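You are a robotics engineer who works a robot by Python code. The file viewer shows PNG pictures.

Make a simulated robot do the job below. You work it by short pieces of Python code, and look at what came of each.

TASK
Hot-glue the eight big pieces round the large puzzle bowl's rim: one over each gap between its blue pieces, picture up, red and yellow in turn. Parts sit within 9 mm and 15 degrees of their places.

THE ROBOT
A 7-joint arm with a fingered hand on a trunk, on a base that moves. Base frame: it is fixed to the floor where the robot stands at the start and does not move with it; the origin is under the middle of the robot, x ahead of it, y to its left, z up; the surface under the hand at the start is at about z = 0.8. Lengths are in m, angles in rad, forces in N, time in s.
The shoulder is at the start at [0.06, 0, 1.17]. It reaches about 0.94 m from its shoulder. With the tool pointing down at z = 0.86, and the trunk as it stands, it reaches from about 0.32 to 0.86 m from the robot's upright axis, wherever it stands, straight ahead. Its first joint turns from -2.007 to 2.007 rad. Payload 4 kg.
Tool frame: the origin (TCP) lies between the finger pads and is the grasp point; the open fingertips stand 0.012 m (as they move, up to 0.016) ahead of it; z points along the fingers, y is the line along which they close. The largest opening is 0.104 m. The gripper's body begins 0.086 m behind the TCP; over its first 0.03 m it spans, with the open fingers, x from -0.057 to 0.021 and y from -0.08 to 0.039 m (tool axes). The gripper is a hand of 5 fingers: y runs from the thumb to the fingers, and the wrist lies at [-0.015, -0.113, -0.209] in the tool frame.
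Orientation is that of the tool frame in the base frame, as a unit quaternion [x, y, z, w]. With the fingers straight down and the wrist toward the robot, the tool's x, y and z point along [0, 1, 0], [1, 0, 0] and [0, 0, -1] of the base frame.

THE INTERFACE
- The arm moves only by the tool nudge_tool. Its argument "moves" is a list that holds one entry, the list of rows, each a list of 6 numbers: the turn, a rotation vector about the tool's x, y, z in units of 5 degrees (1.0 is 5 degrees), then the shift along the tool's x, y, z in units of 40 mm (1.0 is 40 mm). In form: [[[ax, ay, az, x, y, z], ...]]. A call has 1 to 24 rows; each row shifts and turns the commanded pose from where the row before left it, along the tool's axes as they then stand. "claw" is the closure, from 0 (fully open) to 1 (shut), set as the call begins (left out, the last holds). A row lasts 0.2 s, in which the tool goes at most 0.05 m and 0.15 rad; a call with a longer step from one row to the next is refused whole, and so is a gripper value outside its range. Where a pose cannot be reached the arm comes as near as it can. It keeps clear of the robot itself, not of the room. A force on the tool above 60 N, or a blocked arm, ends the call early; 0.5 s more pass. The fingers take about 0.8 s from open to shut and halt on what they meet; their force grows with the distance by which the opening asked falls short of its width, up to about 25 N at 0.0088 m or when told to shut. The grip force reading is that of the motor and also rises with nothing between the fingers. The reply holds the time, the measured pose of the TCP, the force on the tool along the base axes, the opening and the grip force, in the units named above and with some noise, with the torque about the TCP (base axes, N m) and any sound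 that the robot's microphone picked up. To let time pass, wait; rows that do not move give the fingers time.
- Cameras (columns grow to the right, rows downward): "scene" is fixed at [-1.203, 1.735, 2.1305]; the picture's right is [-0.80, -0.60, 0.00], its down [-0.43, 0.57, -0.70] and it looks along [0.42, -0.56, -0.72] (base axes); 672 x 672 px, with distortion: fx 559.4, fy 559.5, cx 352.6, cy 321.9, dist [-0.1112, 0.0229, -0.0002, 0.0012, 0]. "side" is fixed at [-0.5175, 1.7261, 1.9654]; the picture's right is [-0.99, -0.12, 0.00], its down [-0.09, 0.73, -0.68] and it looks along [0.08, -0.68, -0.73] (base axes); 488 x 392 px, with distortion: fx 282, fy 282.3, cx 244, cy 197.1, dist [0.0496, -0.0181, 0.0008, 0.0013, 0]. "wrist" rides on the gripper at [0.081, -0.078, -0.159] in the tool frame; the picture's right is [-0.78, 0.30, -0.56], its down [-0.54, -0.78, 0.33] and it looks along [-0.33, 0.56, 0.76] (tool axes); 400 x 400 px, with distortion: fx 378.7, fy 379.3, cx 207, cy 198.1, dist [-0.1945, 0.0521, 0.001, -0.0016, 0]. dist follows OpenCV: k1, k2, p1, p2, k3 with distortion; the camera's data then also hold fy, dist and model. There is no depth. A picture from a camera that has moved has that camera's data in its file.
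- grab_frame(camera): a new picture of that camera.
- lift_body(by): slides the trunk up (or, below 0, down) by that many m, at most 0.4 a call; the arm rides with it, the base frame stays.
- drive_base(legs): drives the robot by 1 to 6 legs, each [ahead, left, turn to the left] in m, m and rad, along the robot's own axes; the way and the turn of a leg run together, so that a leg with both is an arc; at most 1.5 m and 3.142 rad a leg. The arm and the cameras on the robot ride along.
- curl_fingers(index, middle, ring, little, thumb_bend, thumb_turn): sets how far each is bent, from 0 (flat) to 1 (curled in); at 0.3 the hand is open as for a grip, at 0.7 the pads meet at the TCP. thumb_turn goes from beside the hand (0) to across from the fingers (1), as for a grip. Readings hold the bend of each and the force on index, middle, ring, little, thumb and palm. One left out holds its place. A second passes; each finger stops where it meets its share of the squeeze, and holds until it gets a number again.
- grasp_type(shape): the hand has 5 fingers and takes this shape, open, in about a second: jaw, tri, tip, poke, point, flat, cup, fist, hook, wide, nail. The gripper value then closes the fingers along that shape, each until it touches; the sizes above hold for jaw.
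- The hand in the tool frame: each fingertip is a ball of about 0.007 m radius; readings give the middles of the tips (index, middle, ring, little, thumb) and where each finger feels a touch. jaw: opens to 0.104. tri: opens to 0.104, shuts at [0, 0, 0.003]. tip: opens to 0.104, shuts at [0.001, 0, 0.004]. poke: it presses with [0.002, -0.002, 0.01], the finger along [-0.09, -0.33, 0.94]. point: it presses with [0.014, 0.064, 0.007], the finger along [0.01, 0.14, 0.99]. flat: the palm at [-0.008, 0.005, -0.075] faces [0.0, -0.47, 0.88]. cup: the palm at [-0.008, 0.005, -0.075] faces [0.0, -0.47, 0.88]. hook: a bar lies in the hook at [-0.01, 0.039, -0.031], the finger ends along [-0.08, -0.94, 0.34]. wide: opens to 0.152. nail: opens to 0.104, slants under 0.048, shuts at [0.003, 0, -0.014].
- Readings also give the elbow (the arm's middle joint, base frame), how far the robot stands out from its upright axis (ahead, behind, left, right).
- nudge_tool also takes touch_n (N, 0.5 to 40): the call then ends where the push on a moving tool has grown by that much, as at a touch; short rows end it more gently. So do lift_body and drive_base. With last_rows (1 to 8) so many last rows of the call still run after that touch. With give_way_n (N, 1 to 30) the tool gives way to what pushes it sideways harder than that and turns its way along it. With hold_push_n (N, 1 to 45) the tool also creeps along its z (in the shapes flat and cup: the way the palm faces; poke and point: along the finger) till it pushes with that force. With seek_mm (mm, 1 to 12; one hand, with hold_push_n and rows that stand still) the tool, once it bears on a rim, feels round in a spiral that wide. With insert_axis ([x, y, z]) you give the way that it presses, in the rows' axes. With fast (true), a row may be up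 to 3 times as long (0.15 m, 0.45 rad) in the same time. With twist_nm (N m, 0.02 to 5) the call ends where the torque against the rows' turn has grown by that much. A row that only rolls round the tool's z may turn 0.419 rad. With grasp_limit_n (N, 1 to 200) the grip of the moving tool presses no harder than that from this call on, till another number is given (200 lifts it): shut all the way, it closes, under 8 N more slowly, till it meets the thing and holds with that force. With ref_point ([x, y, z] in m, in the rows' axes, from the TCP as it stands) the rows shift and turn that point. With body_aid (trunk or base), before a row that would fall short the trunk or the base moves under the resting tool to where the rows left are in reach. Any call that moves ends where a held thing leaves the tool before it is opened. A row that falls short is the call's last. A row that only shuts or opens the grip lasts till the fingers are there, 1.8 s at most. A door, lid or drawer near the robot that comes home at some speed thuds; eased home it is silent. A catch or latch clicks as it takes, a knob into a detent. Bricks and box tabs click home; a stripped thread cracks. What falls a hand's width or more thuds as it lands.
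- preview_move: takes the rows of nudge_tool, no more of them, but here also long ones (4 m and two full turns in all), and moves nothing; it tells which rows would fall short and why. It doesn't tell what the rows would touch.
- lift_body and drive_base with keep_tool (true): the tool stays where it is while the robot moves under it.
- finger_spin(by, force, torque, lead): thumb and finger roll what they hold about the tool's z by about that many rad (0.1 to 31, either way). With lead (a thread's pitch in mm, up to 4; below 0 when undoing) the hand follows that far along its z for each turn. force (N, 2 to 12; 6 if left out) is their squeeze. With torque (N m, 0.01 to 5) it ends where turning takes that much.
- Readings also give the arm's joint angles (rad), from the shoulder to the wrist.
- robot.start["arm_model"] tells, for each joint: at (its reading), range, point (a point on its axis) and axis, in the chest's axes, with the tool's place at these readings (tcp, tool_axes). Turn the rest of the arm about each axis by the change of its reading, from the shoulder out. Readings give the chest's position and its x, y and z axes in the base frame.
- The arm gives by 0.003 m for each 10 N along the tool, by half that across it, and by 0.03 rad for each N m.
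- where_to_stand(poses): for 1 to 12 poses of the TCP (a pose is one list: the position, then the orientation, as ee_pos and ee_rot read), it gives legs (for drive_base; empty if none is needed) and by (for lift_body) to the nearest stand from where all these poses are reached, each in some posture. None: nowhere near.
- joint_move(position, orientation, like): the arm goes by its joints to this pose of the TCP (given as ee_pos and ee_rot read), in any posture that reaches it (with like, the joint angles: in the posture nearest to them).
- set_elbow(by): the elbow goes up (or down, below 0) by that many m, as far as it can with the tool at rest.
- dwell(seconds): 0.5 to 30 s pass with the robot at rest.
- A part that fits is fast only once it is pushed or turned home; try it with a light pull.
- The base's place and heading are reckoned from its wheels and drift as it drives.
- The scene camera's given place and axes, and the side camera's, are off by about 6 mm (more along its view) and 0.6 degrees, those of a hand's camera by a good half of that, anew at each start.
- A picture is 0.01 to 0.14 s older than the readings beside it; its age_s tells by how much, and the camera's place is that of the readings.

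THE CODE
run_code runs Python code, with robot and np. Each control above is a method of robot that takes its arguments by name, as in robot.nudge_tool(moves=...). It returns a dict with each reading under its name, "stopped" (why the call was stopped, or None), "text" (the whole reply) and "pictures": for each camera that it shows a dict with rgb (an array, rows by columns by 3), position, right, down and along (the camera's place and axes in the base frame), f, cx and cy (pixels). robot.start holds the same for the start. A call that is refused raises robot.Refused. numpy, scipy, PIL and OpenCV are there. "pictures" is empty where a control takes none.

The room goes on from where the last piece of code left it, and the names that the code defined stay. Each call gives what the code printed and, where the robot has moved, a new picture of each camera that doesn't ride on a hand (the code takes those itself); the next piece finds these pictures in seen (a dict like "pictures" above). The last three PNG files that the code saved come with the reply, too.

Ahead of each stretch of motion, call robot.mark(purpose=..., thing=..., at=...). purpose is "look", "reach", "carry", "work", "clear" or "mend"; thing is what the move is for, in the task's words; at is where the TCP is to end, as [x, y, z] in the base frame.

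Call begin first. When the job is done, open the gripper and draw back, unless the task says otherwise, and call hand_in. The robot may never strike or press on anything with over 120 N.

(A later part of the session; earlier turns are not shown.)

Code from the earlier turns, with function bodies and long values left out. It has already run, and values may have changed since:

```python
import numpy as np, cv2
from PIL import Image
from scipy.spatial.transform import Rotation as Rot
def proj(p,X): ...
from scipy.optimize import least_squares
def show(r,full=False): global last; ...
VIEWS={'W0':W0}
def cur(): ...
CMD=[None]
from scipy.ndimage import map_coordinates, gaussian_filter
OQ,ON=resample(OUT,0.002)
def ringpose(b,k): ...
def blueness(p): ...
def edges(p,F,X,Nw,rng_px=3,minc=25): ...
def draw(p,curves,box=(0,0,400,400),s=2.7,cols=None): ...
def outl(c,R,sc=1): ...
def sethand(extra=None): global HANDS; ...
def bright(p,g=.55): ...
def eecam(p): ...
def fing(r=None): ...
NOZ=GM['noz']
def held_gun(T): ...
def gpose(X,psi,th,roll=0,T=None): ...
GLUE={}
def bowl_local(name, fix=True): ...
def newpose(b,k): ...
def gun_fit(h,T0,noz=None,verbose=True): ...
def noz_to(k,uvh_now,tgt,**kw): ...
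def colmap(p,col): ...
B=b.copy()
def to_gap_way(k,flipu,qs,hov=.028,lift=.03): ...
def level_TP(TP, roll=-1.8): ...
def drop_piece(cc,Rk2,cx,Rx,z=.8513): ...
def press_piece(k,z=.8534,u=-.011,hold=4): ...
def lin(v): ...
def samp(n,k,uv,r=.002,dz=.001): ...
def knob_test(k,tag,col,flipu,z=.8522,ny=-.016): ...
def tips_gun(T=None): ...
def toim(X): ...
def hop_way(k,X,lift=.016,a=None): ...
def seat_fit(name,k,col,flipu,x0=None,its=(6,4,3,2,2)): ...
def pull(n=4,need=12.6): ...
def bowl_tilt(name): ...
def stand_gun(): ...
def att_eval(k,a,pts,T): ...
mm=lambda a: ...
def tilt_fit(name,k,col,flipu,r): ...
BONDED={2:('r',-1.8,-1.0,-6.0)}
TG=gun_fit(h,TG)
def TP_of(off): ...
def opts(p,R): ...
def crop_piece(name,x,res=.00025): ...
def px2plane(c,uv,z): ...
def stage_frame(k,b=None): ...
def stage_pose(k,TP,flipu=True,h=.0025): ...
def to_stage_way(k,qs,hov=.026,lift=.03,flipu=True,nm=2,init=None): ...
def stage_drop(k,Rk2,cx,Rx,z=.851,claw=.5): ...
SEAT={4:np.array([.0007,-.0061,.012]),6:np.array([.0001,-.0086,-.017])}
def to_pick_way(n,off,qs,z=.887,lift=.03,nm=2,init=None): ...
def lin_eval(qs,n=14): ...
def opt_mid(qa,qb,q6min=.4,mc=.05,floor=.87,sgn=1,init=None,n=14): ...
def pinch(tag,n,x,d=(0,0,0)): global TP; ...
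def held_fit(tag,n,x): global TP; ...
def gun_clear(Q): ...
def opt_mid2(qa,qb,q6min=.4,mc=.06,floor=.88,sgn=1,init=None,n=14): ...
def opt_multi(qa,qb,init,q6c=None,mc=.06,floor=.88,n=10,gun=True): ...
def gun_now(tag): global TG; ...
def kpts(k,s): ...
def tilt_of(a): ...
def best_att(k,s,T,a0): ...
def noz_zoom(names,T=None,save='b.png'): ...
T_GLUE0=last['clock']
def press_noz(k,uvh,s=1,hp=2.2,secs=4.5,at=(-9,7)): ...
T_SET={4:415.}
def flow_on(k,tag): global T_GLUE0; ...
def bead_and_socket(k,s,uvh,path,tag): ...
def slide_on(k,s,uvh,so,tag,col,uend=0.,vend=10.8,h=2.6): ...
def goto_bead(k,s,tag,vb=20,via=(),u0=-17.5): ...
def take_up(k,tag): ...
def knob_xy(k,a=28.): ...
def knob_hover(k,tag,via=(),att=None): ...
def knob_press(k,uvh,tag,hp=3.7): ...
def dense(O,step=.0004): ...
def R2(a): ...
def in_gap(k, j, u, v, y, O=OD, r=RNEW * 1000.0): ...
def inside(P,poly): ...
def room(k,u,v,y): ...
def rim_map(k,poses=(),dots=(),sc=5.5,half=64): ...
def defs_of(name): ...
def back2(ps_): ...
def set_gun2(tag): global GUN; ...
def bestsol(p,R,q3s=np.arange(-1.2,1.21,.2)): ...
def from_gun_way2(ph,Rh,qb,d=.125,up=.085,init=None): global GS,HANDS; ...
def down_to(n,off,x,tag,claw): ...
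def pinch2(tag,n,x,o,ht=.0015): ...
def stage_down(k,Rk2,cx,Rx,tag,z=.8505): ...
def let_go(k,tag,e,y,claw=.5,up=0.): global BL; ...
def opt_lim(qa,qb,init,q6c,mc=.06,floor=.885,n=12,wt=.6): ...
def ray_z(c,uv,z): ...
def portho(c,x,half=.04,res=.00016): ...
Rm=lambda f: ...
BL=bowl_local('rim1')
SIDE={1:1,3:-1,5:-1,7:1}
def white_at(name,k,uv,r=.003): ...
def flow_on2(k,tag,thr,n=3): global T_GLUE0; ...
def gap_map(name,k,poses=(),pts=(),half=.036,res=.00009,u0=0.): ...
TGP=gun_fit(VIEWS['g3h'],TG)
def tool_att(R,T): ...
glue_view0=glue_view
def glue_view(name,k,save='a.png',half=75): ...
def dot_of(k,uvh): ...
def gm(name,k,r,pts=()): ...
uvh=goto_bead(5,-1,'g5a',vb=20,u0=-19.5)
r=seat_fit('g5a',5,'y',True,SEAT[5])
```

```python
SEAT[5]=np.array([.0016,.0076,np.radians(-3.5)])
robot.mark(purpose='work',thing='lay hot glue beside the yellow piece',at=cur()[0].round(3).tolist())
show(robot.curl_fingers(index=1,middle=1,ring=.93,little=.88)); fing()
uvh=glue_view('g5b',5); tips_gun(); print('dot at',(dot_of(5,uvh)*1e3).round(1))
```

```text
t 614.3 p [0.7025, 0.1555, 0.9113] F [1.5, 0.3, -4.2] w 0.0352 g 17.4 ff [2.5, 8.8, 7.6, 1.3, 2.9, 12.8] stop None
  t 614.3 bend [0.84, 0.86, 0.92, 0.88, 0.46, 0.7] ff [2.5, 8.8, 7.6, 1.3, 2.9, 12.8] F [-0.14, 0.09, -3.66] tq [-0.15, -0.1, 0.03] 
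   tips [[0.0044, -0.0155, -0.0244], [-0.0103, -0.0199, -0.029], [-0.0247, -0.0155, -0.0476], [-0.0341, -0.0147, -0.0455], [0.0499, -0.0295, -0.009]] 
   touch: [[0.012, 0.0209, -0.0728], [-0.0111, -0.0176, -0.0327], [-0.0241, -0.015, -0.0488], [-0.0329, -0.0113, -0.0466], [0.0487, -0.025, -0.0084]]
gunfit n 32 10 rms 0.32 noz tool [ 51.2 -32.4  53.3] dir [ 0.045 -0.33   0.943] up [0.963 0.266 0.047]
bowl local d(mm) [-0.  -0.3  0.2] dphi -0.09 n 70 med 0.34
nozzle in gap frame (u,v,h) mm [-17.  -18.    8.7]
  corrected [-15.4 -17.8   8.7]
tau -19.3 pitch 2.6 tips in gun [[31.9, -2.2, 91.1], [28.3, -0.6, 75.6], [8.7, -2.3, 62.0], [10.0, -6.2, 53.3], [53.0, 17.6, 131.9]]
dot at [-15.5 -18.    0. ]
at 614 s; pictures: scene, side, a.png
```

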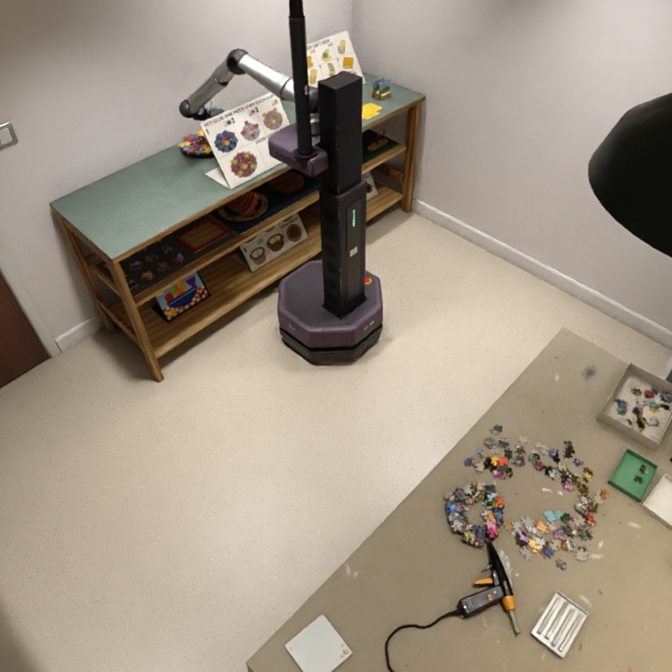

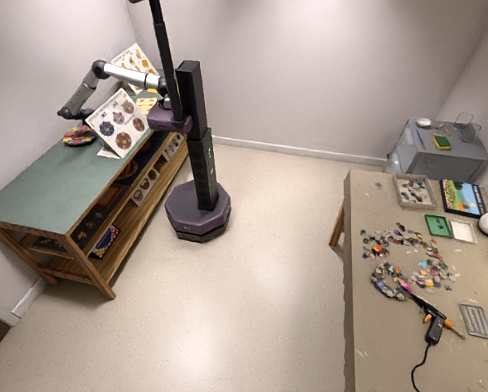

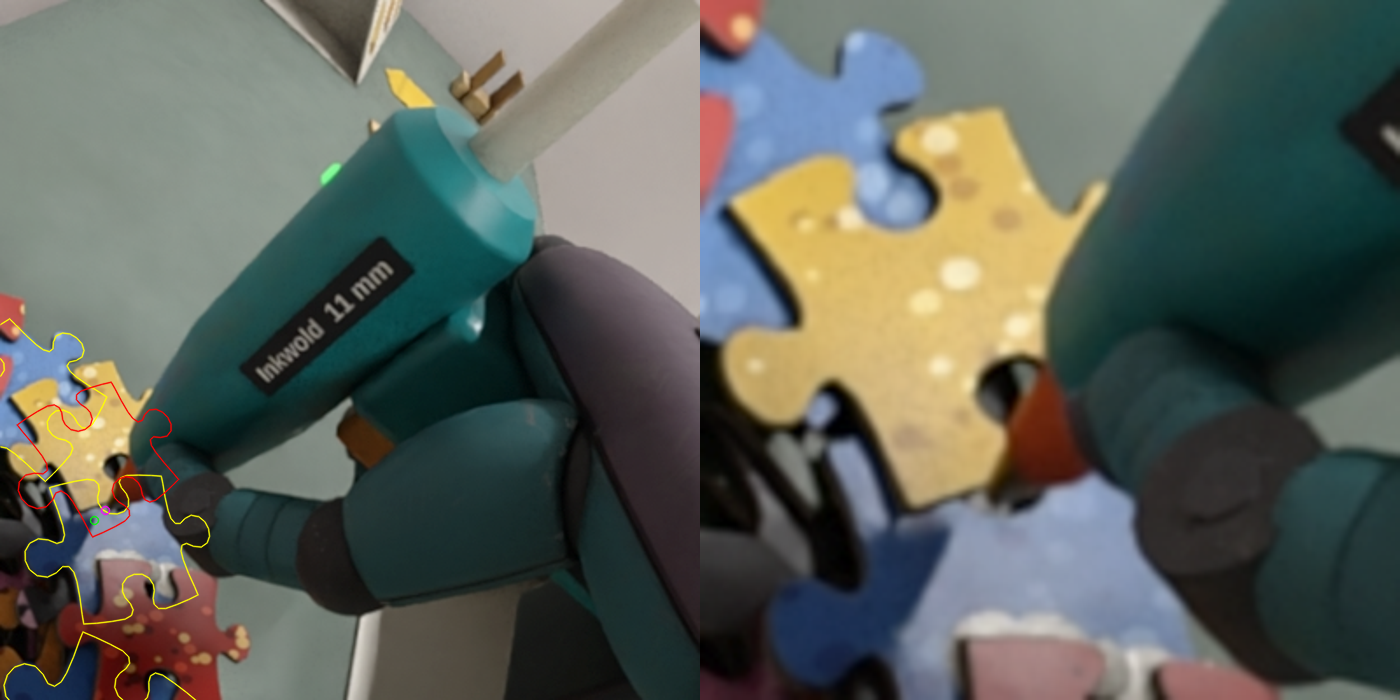

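```python
d=dot_of(5,uvh); noz_to(5,uvh,[uvh+mm([-18,-19.4,0])-d+[0,0,.0075-uvh[2]]],v=.008,v0=1,v1=.7,pre=False)
uvh=flow_on2(5,'g5c',14.8,n=3); fing(); gm('g5c',5,SEAT[5],[dot_of(5,uvh)])
```

```text
t 615.2 p [0.7025, 0.157, 0.9099] F [0.2, -0.8, -3.3] w 0.0353 g 22.7 ff [3.3, 8.3, 13.6, 0.0, 3.9, 16.3] stop None
  err [-0.0002 -0.0006  0.    ] [-0.0006 -0.0013  0.0004] q [-0.201, 1.309, 0.276, 0.991, 1.995, -1.513, -0.826]
   ['touch: [[0.0118, 0.0202, -0.0724], [-0.0114, -0.0191, -0.033], [-0.0263, -0.0155, -0.0493], -, [0.0491, -0.0244, -0.0085]]']
t 616.7 p [0.7029, 0.1569, 0.9102] F [-0.1, 0.0, -3.0] w 0.0359 g 22.4 ff [6.1, 6.8, 12.2, 0.0, 2.2, 16.8] stop None
t 617.6 p [0.7029, 0.1569, 0.9101] F [0.1, -0.7, -3.7] w 0.0367 g 25.3 ff [7.8, 7.1, 13.5, 0.0, 3.3, 18.9] stop None
gunfit n 32 10 rms 0.32 noz tool [ 51.5 -30.5  53.2] dir [ 0.047 -0.32   0.946] up [0.961 0.273 0.045]
bowl local d(mm) [ 0.4 -0.7  0.6] dphi -0.03 n 72 med 0.39
nozzle in gap frame (u,v,h) mm [-18.4 -18.2   8.1]
  corrected [-16.8 -18.1   8.1]
tau -18.7 pitch 2.7 tips in gun [[27.0, 0.6, 89.6], [26.1, -0.5, 75.7], [8.6, -0.0, 62.3], [11.1, -6.2, 52.9], [53.4, 18.2, 131.5]]
dot at [-16.9 -18.2   0. ] white 0.04
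  t 617.6 bend [0.86, 0.87, 0.92, 0.88, 0.47, 0.7] ff [7.8, 7.1, 13.5, 0.0, 3.3, 18.9] F [-0.11, 0.11, -3.43] tq [-0.16, -0.14, -0.01] 
   tips [[0.0036, -0.0161, -0.0302], [-0.0101, -0.0186, -0.0314], [-0.0236, -0.0171, -0.0487], [-0.0342, -0.0149, -0.0448], [0.05, -0.0291, -0.009]] 
   touch: [[0.0049, -0.009, -0.0325], [-0.0098, -0.017, -0.0356], [-0.0251, -0.0157, -0.0497], -, [0.0491, -0.0236, -0.008]]
at 618 s; pictures: scene, side, a.png, c.png
```

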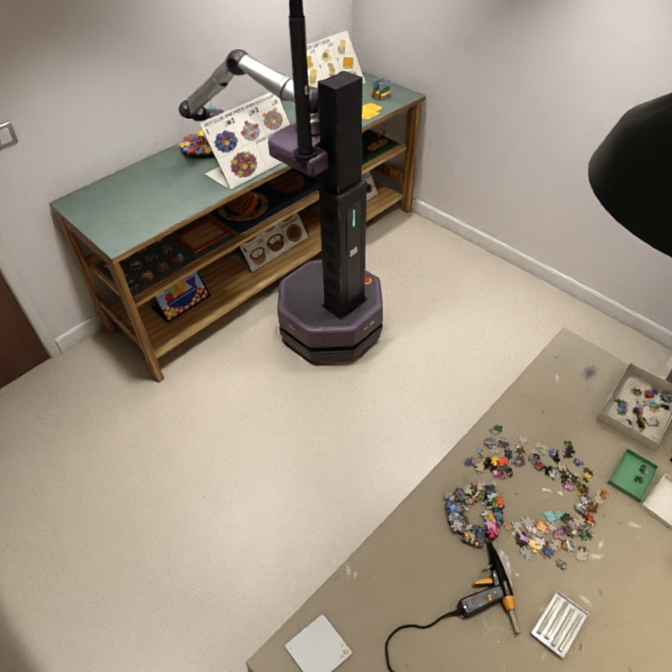

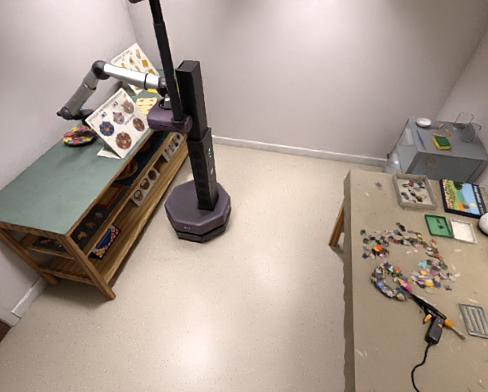

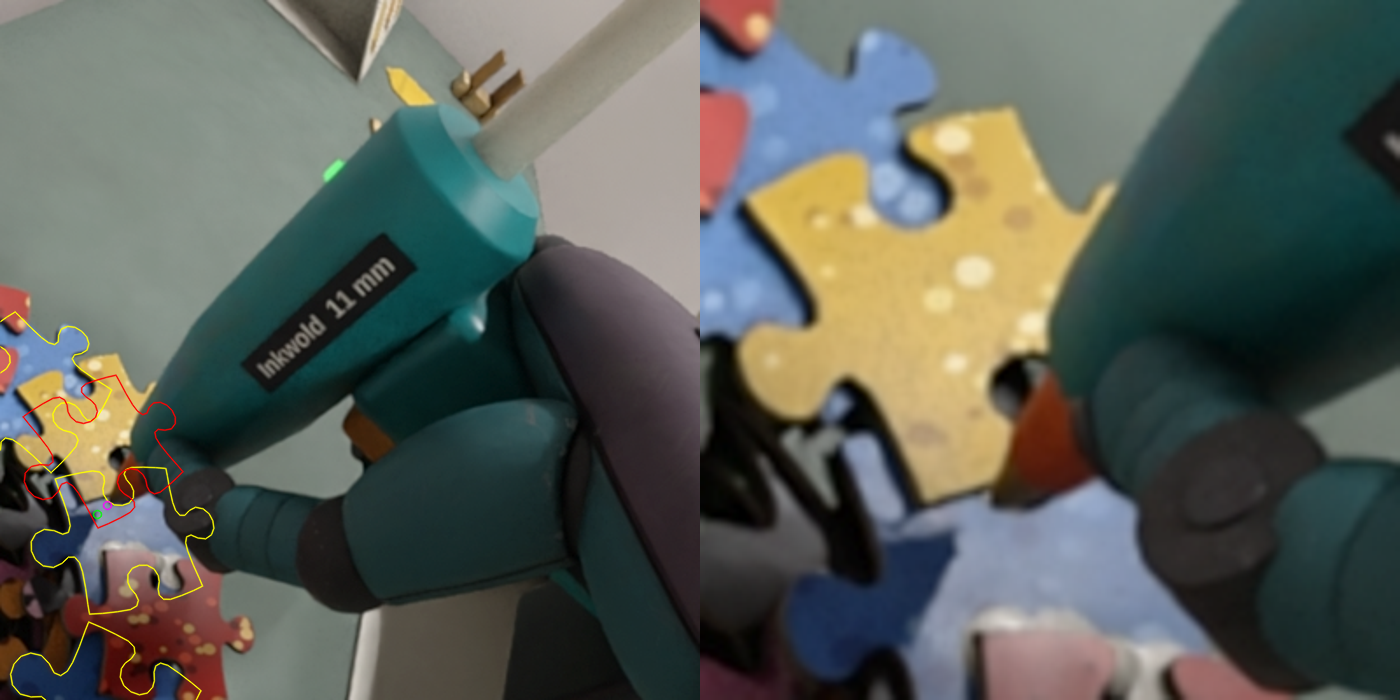

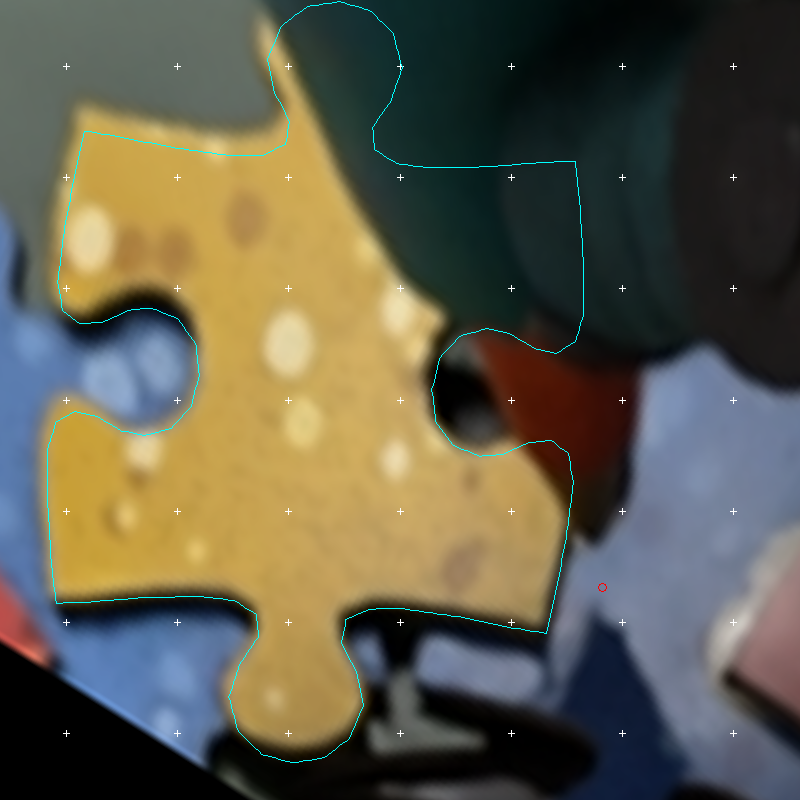

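```python
uvh=flow_on2(5,'g5d',14.8,n=1); fing(); gm('g5d',5,SEAT[5],[dot_of(5,uvh)])
```

```text
t 618.7 p [0.7029, 0.1569, 0.9102] F [-0.2, -0.4, -4.9] w 0.0382 g 26.2 ff [9.3, 7.6, 12.5, 0.0, 3.6, 19.9] stop None
gunfit n 32 10 rms 0.37 noz tool [ 51.5 -31.3  52.8] dir [ 0.048 -0.326  0.944] up [0.958 0.281 0.048]
bowl local d(mm) [ 0.4 -0.8  0.6] dphi -0.03 n 71 med 0.37
nozzle in gap frame (u,v,h) mm [-19.2 -18.7   8.3]
  corrected [-17.7 -18.5   8.3]
tau -19.0 pitch 2.8 tips in gun [[26.6, -0.2, 91.0], [26.0, -1.8, 76.2], [7.9, -2.4, 61.9], [11.6, -5.2, 53.7], [53.7, 17.7, 131.6]]
dot at [-17.7 -18.7   0. ] white 0.76
  t 618.7 bend [0.87, 0.87, 0.92, 0.88, 0.47, 0.7] ff [9.3, 7.6, 12.5, 0.0, 3.6, 19.9] F [0.0, -0.14, -3.51] tq [-0.15, -0.12, -0.04] 
   tips [[0.0048, -0.0156, -0.0307], [-0.0099, -0.0181, -0.0314], [-0.0246, -0.0157, -0.049], [-0.0331, -0.0167, -0.045], [0.05, -0.0291, -0.009]] 
   touch: [[0.0037, -0.0123, -0.0348], [-0.0092, -0.0173, -0.0364], [-0.0251, -0.0157, -0.0491], -, [0.0493, -0.0241, -0.0085]]
at 619 s; pictures: scene, side, a.png, c.png
```

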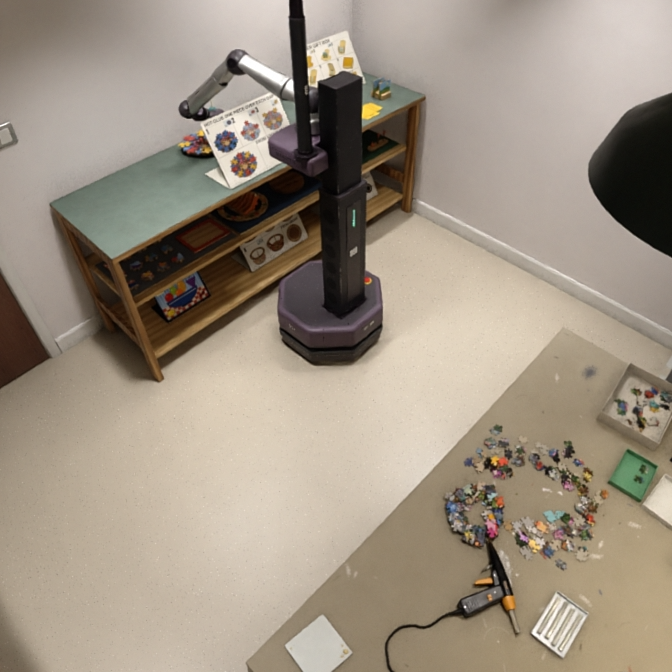

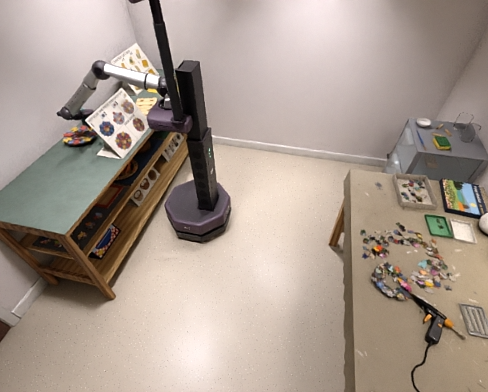

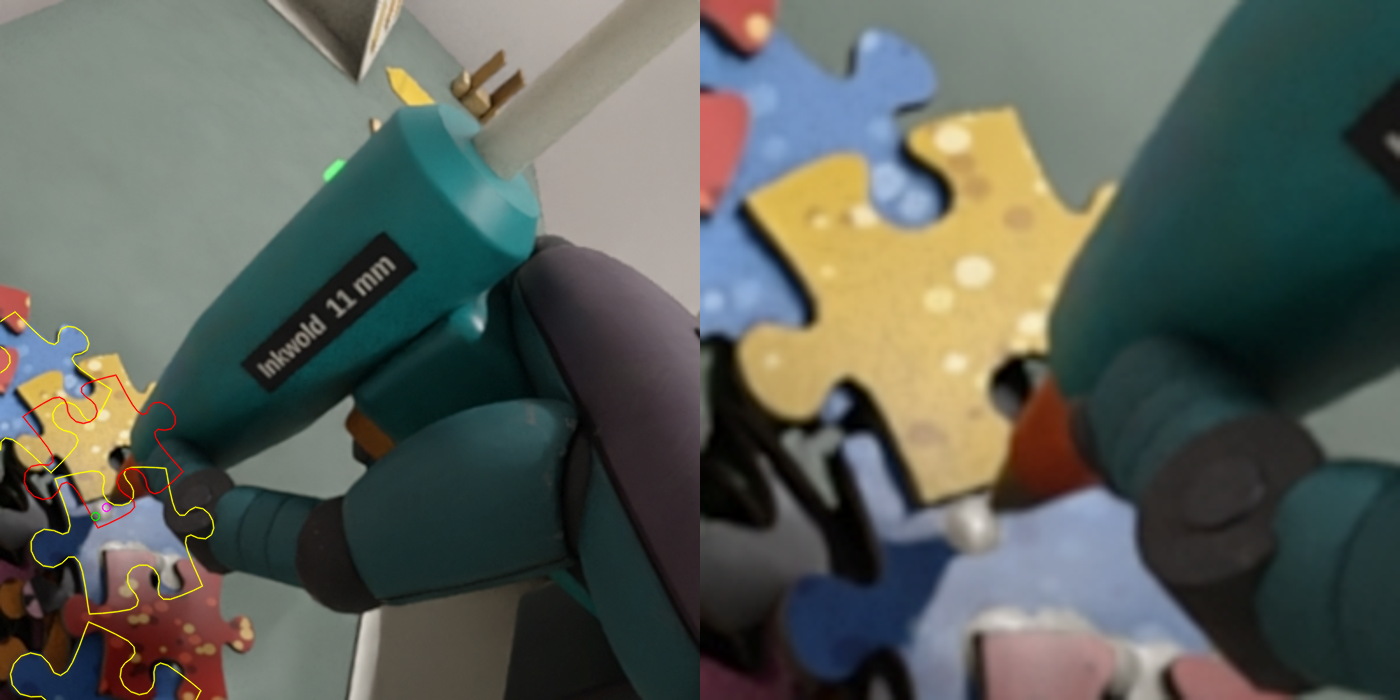

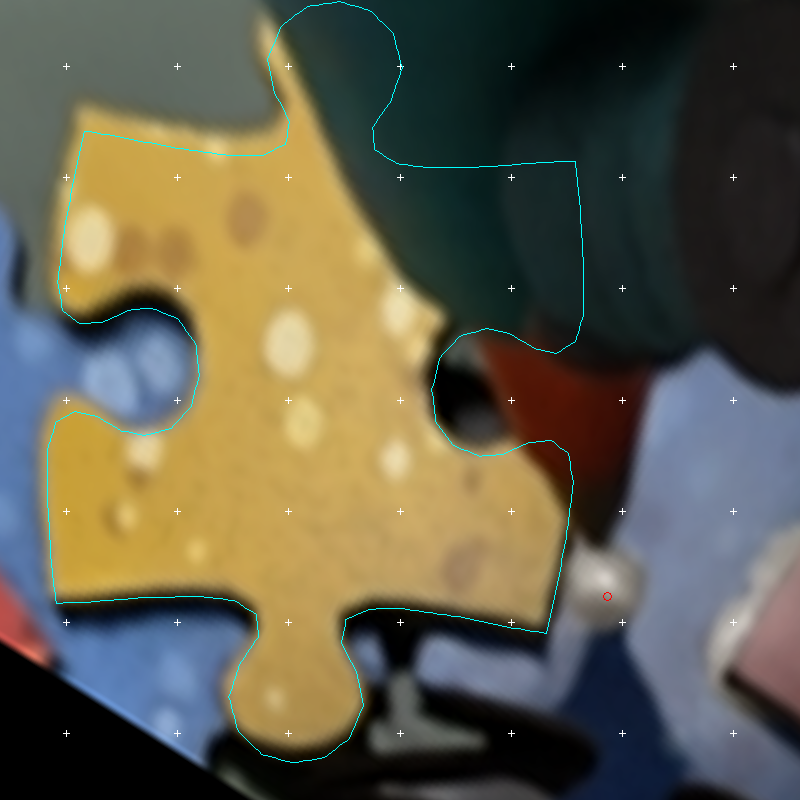

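```python
SEAT[5]=np.array([.0019,.0076,np.radians(-3.5)])
uvh,so=bead_and_socket(5,-1,uvh,[(-11.5,21.0),(-4.5,22.2),(3.5,20.6),(12.3,20.4)],'g5e')
```

```text
t 621.0 p [0.6849, 0.1323, 0.9079] F [-0.4, -0.8, -3.4] w 0.0382 g 25.4 ff [9.2, 7.5, 11.3, 0.2, 3.3, 19.1] stop None ('sound', 'click')
  err [-0.0003 -0.0009 -0.0009] [-0.0006 -0.0013  0.0004] q [-0.166, 1.255, 0.248, 1.112, 1.995, -1.452, -0.789]
   ['touch: [[0.0043, -0.0116, -0.0345], [-0.0099, -0.017, -0.0354], [-0.0244, -0.0153, -0.0491], -, [0.0491, -0.0242, -0.0082]]', 'heard: click']
t 622.0 p [0.6846, 0.1321, 0.908] F [-0.2, 0.2, -3.4] w 0.0332 g 18.2 ff [3.2, 0.1, 15.5, 3.1, 2.5, 12.0] stop None
gunfit n 32 10 rms 0.31 noz tool [ 51.3 -29.4  54.3] dir [ 0.045 -0.315  0.948] up [0.955 0.293 0.052]
bowl local d(mm) [-2.5 -3.2 -5.6] dphi 0.46 n 41 med 0.36
nozzle in gap frame (u,v,h) mm [ 10.  -19.6  12.1]
  corrected [ 11.6 -19.5  12.1]
tau -18.4 pitch 2.6 tips in gun [[36.8, -4.4, 91.8], [37.1, -9.5, 77.7], [9.0, -1.4, 63.1], [10.1, -6.0, 53.1], [52.2, 18.5, 131.4]]
t 623.6 p [0.7268, 0.1167, 0.9035] F [-1.3, -0.6, 1.9] w 0.0332 g 19.4 ff [3.2, 0.0, 15.2, 2.9, 1.7, 15.4] stop None
  err [ 0.0005 -0.0006  0.0016] [-0.0048 -0.0074 -0.0004] q [-0.155, 1.36, 0.244, 0.883, 1.979, -1.478, -0.913]
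   ['touch: [[0.0122, 0.0226, -0.0726], -, [-0.0237, -0.0153, -0.0488], [-0.0305, -0.0137, -0.045], [0.0497, -0.0228, -0.008]]']
gunfit n 32 10 rms 0.33 noz tool [ 51.5 -27.8  54.4] dir [ 0.047 -0.305  0.951] up [0.955 0.294 0.047]
bowl local d(mm) [-2.3 -0.4 -0.6] dphi 0.99 n 18 med 0.45
nozzle in gap frame (u,v,h) mm [ 5.6 25.5  2.7]
  corrected [ 7.2 25.7  2.7]
socket [ 2.9 23.8] age 4.899999999999977
bowl local d(mm) [-2.5 -3.2 -5.6] dphi 0.46 n 41 med 0.36
bowl local d(mm) [-2.3 -0.4 -0.6] dphi 0.99 n 18 med 0.45
at 624 s; pictures: scene, side, a.png, b.png, c.png
```

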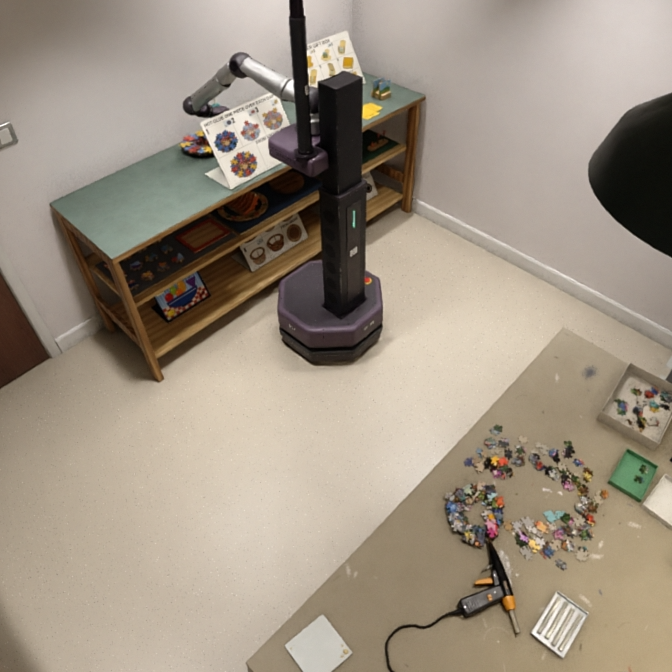

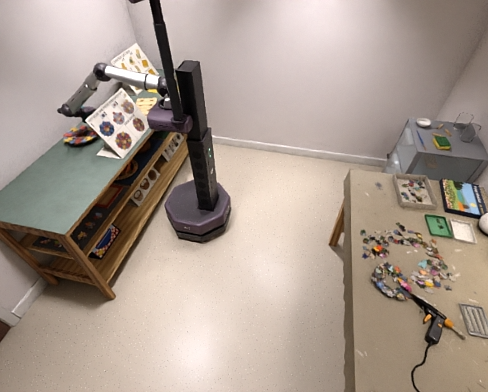

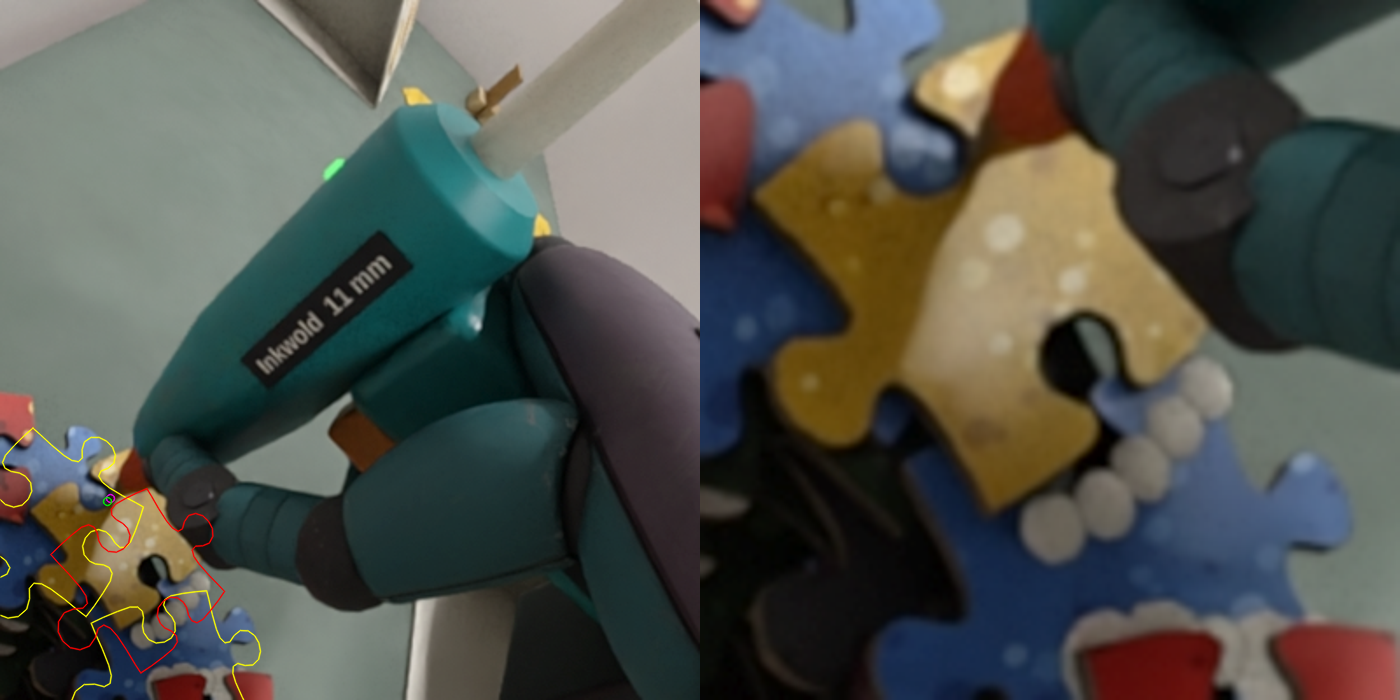

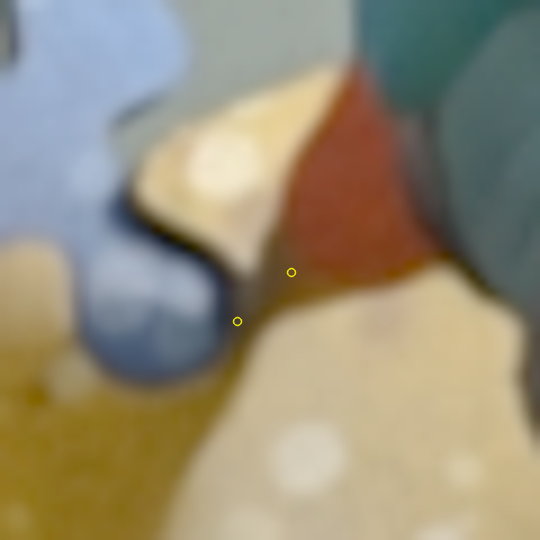

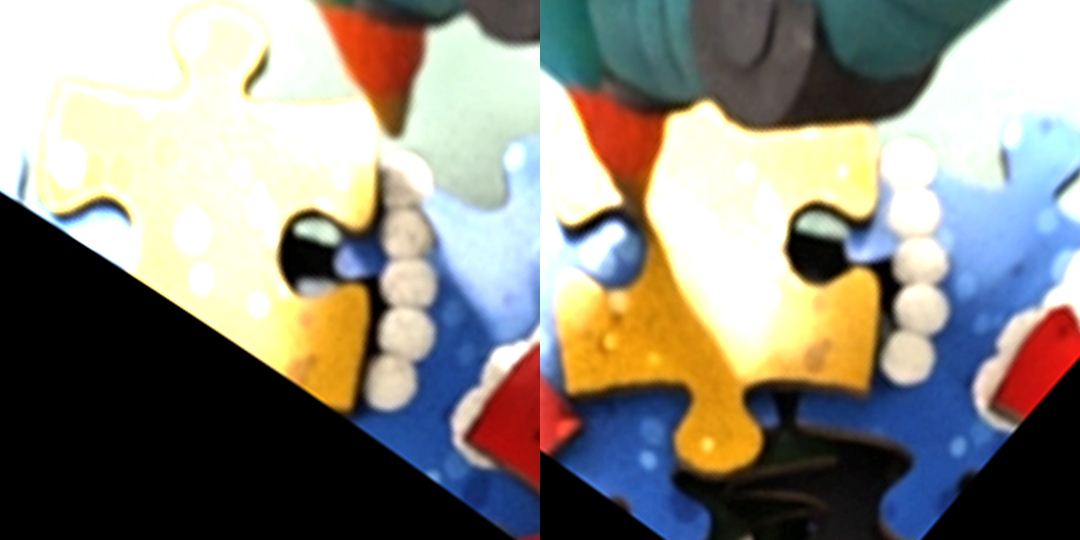

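```python
def bowl_fit2(name,b0=None,zsig=.0006,pieces=True,verbose=True):
    # rim pose from blue edges (contrast relative to the local brightness) and from the glued pieces
    h=VIEWS[name]; c=eecam(h); b=(B if b0 is None else b0).copy(); bz=b.copy(); I=c['rgb'].astype(float); Q=OQ*b[6]+b[7]*ON
    Fb=blueness(c); Fr=colmap(c,'r'); Fy=colmap(c,'y')
    def parts(bb):
        L=[(*ringpose(bb,k),'b') for k in range(8)]
        if pieces:
            for k,(col,u,v,y) in BONDED.items():
                cc,Rk=newpose(bb,k); L.append((cc+Rk@[u*1e-3,v*1e-3,.0023],Rk@Rot.from_euler('z',np.radians(y)).as_matrix(),col))
        return L
    for rp in (7,4,3,2,2):
        E=[]
        for cc,R,col in parts(b):
            X=cc+Q@R[:,:2].T; N=ON@R[:,:2].T; F={'b':Fb,'r':Fr,'y':Fy}[col]
            uv,nn,ok=edges(c,F,X,N,rp,8 if col=='b' else 12); ui=proj(c,X-N*.003)
            ins=np.c_[[map_coordinates(I[...,j],[ui[:,1],ui[:,0]],order=1) for j in range(3)]].T
            if col=='b': ok&=(ins[:,2]>ins[:,1]*1.1)&(ins[:,2]>ins[:,0]*1.25)
            elif col=='r': ok&=(ins[:,0]>ins[:,1]*1.4)&(ins[:,0]>ins[:,2]*1.3)
            else: ok&=(ins[:,1]>ins[:,2]*1.25)&(ins[:,0]>ins[:,2]*1.4)
            uo=uv+3*nn; O=np.c_[[map_coordinates(I[...,j],[uo[:,1],uo[:,0]],order=1) for j in range(3)]].T
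            ok&=~((O[:,1]>O[:,0]*1.35+2)&(O[:,2]<O[:,1]*1.2))
            if col=='b': ok&=~((O[:,0]>O[:,2]*1.2)&(O[:,0]>60))
            E.append((uv,nn,ok))
        def f(z):
            bb=b.copy(); bb[[0,1,2,5]]=z
            return np.concatenate([((proj(c,cc+Q[ok]@R[:,:2].T)-uv[ok])*nn[ok]).sum(1) for (cc,R,col),(uv,nn,ok) in zip(parts(bb),E) if ok.any()]+[(z-bz[[0,1,2,5]])/[.004,.004,zsig/3,.02]])
        s=least_squares(f,b[[0,1,2,5]],loss='soft_l1',f_scale=.5,x_scale='jac'); b[[0,1,2,5]]=s.x
    if verbose: print('bowl2 d(mm)',((b-B)[:3]*1e3).round(1),'dphi %.2f'%np.degrees(b[5]-B[5]),'n',sum(int(e[2].sum()) for e in E),'med %.2f'%np.median(np.abs(s.fun)))
    return b
for n in ('g5a','g5d','g5e1','g5e2'):
    BL=bowl_fit2(n); r=seat_fit(n,5,'y',True,SEAT[5],its=(8,6,4,3,2,2))
h=VIEWS['g5e2']; c=eecam(h); p,R=h['ee']; n_=p+R@(TG[0]+TG[1]@NOZ); d=n_-np.array(c['position']); d/=np.linalg.norm(d); cc,Rk=newpose(BL,5)
uvh=Rk.T@(n_-cc); uvh[:2]+=(Rk.T@d*.0029)[:2]; print(uvh*1e3)
gm('g5e2',5,r,[uvh]); tilt_fit('g5e2',5,'y',True,r)
Image.fromarray(draw(bright(c,.6),[outl(*ringpose(BL,j),B[6]) for j in range(8)],(0,220,180,400),5,[(255,255,0)]*8)).save('a.png')
```

```text
bowl2 d(mm) [ 0.2 -0.1  0.2] dphi -0.08 n 199 med 0.45
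piece y [0.7623 0.1369 0.8404] ypr [54.2  0.  -0. ] n [64] med 0.48
seat (u,v) mm [1.1 7.7] yaw -3.3
bowl2 d(mm) [ 0.6 -0.3  1. ] dphi 0.01 n 212 med 0.43
piece y [0.7628 0.1366 0.8412] ypr [54.2  0.  -0. ] n [62] med 0.36
seat (u,v) mm [1.1 7.6] yaw -3.4
bowl2 d(mm) [ 0.2 -0.7  0. ] dphi -0.18 n 101 med 0.44
piece y [0.7613 0.1353 0.8403] ypr [54.8  0.  -0. ] n [61] med 0.63
seat (u,v) mm [2.5 7.4] yaw -2.6
bowl2 d(mm) [-4.  -0.6 -0. ] dphi 5.23 n 138 med 0.49
piece y [0.7664 0.1325 0.8402] ypr [59.3  0.  -0. ] n [80] med 0.40
seat (u,v) mm [1.1 8.8] yaw -3.6
[ 7.8367 20.3168  2.1872]
piece y [0.7663 0.1324 0.8399] ypr [59.6  0.5 -0.8] n [79] med 0.33
g5e2 [1.3 8.8 2. ] [-3.2  0.5 -0.8]
at 624 s; pictures: b.png, c.png, a.png
```

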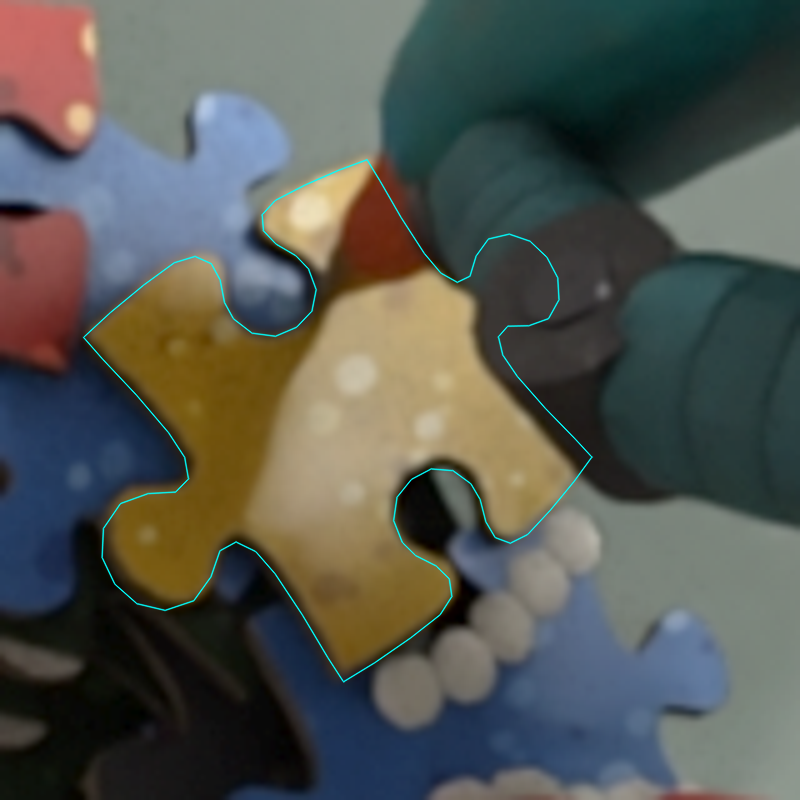

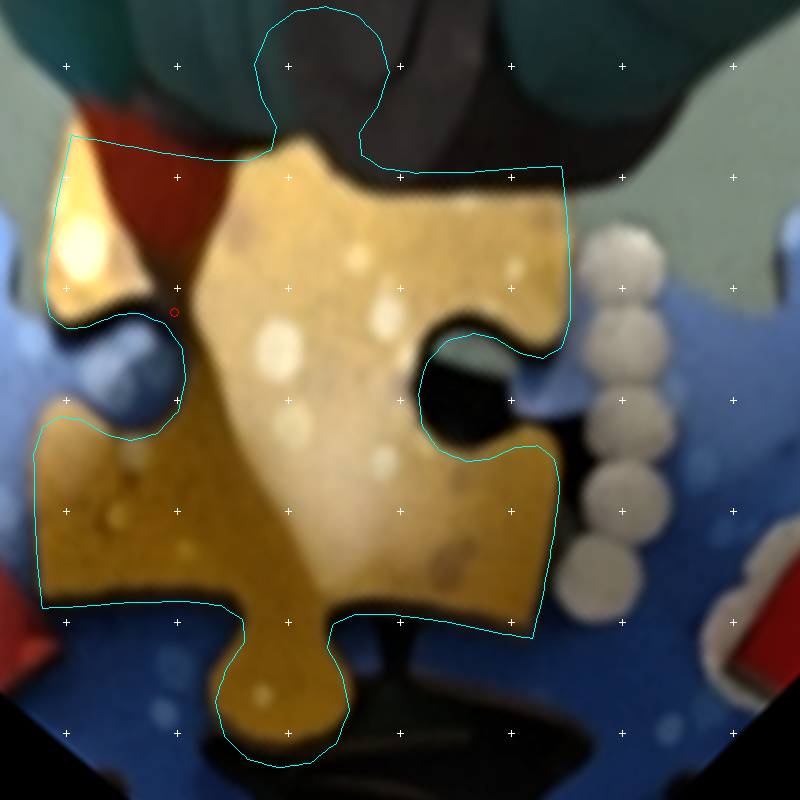

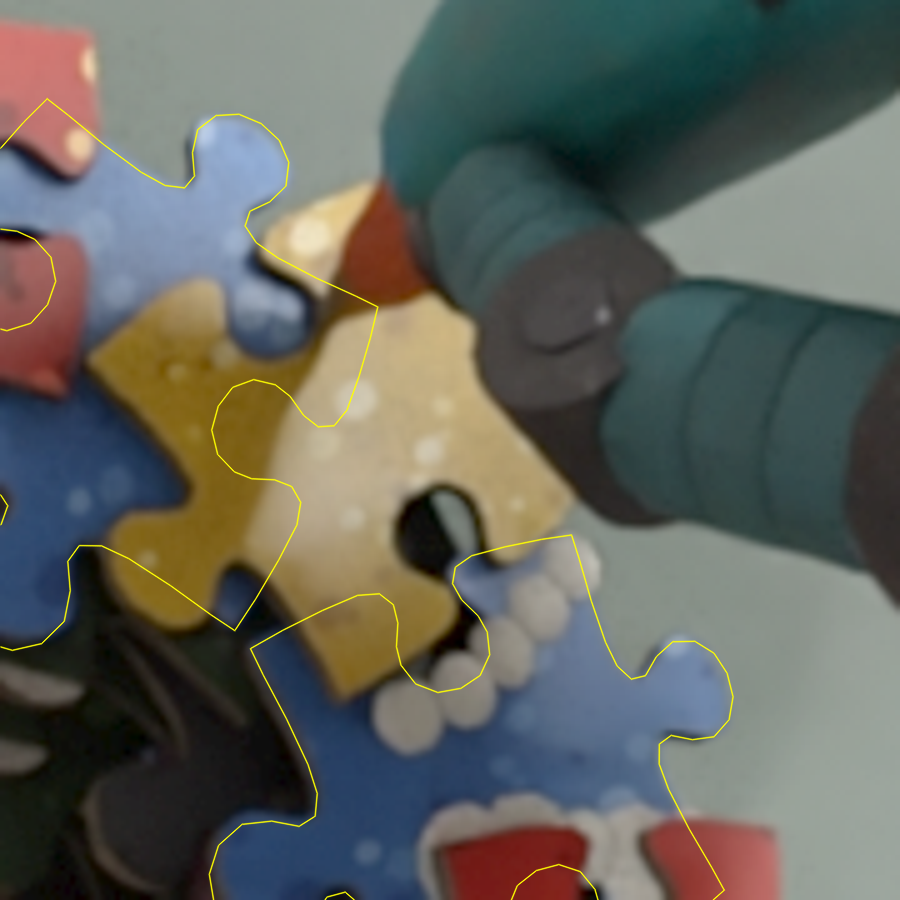

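```python
bowl_local_old=bowl_local
B[:]=BL; B[2]=.8379
def bowl_local(name,fix=True): return bowl_fit2(name)
SEAT[5]=np.array([.0012,.0088,np.radians(-3.5)]); se=SEAT[5]; so=se[:2]+Rot.from_euler('z',se[2]).apply([0,.0160,0])[:2]
T1=gun_fit(VIEWS['g5e1'],TG); pc,Rc_=CMD[0]; cc,Rk=newpose(B,5); ue=Rk.T@(pc+Rc_@(T1[0]+T1[1]@NOZ)-cc); ue[:2]+=(Rk.T@d*.0029)[:2]; print(ue*1e3,so*1e3)
robot.mark(purpose='mend',thing='nozzle into the socket of the yellow piece',at=(pc+Rk@(np.r_[so,.0055]-ue)).round(3).tolist())
noz_to(5,ue,[np.r_[ue[:2],.0075],np.r_[so,.0078],np.r_[so,.0058]],v=.007,blend=.0012,v0=.8,v1=.4,pre=False)
uvh=glue_view('g5f',5); r=seat_fit('g5f',5,'y',True,SEAT[5]); gm('g5f',5,r,[uvh]); print('age',last['clock']-T_GLUE0)
```

```text
gunfit n 32 10 rms 0.31 noz tool [ 51.3 -29.4  54.3] dir [ 0.045 -0.315  0.948] up [0.955 0.293 0.052]
[ 5.771  18.8492 -0.1256] [ 2.1768 24.7702]
t 624.8 p [0.7335, 0.1175, 0.9081] F [-0.2, -0.3, -2.8] w 0.0337 g 18.2 ff [3.4, 0.0, 15.6, 3.4, 2.3, 12.3] stop None
  err [ 0.0003 -0.0003  0.0003] [-0.0024  0.0028 -0.0001] q [-0.157, 1.372, 0.248, 0.843, 1.981, -1.494, -0.942]
   ['touch: [[0.0124, 0.0223, -0.0724], -, [-0.0239, -0.0156, -0.0489], [-0.0312, -0.0135, -0.0443], [0.0491, -0.0221, -0.0084]]']
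gunfit n 32 10 rms 0.33 noz tool [ 51.2 -29.1  54.1] dir [ 0.044 -0.312  0.949] up [0.953 0.297 0.053]
bowl2 d(mm) [0.6 1.6 0.5] dphi -0.07 n 153 med 0.54
nozzle in gap frame (u,v,h) mm [ 2.3 25.1  4.7]
  corrected [ 3.9 25.2  4.7]
piece y [0.7669 0.1348 0.8406] ypr [59.3 -0.  -0. ] n [71] med 0.54
seat (u,v) mm [0.6 8.6] yaw -3.4
age 6.099999999999909
at 625 s; pictures: scene, side, a.png, b.png, c.png
```

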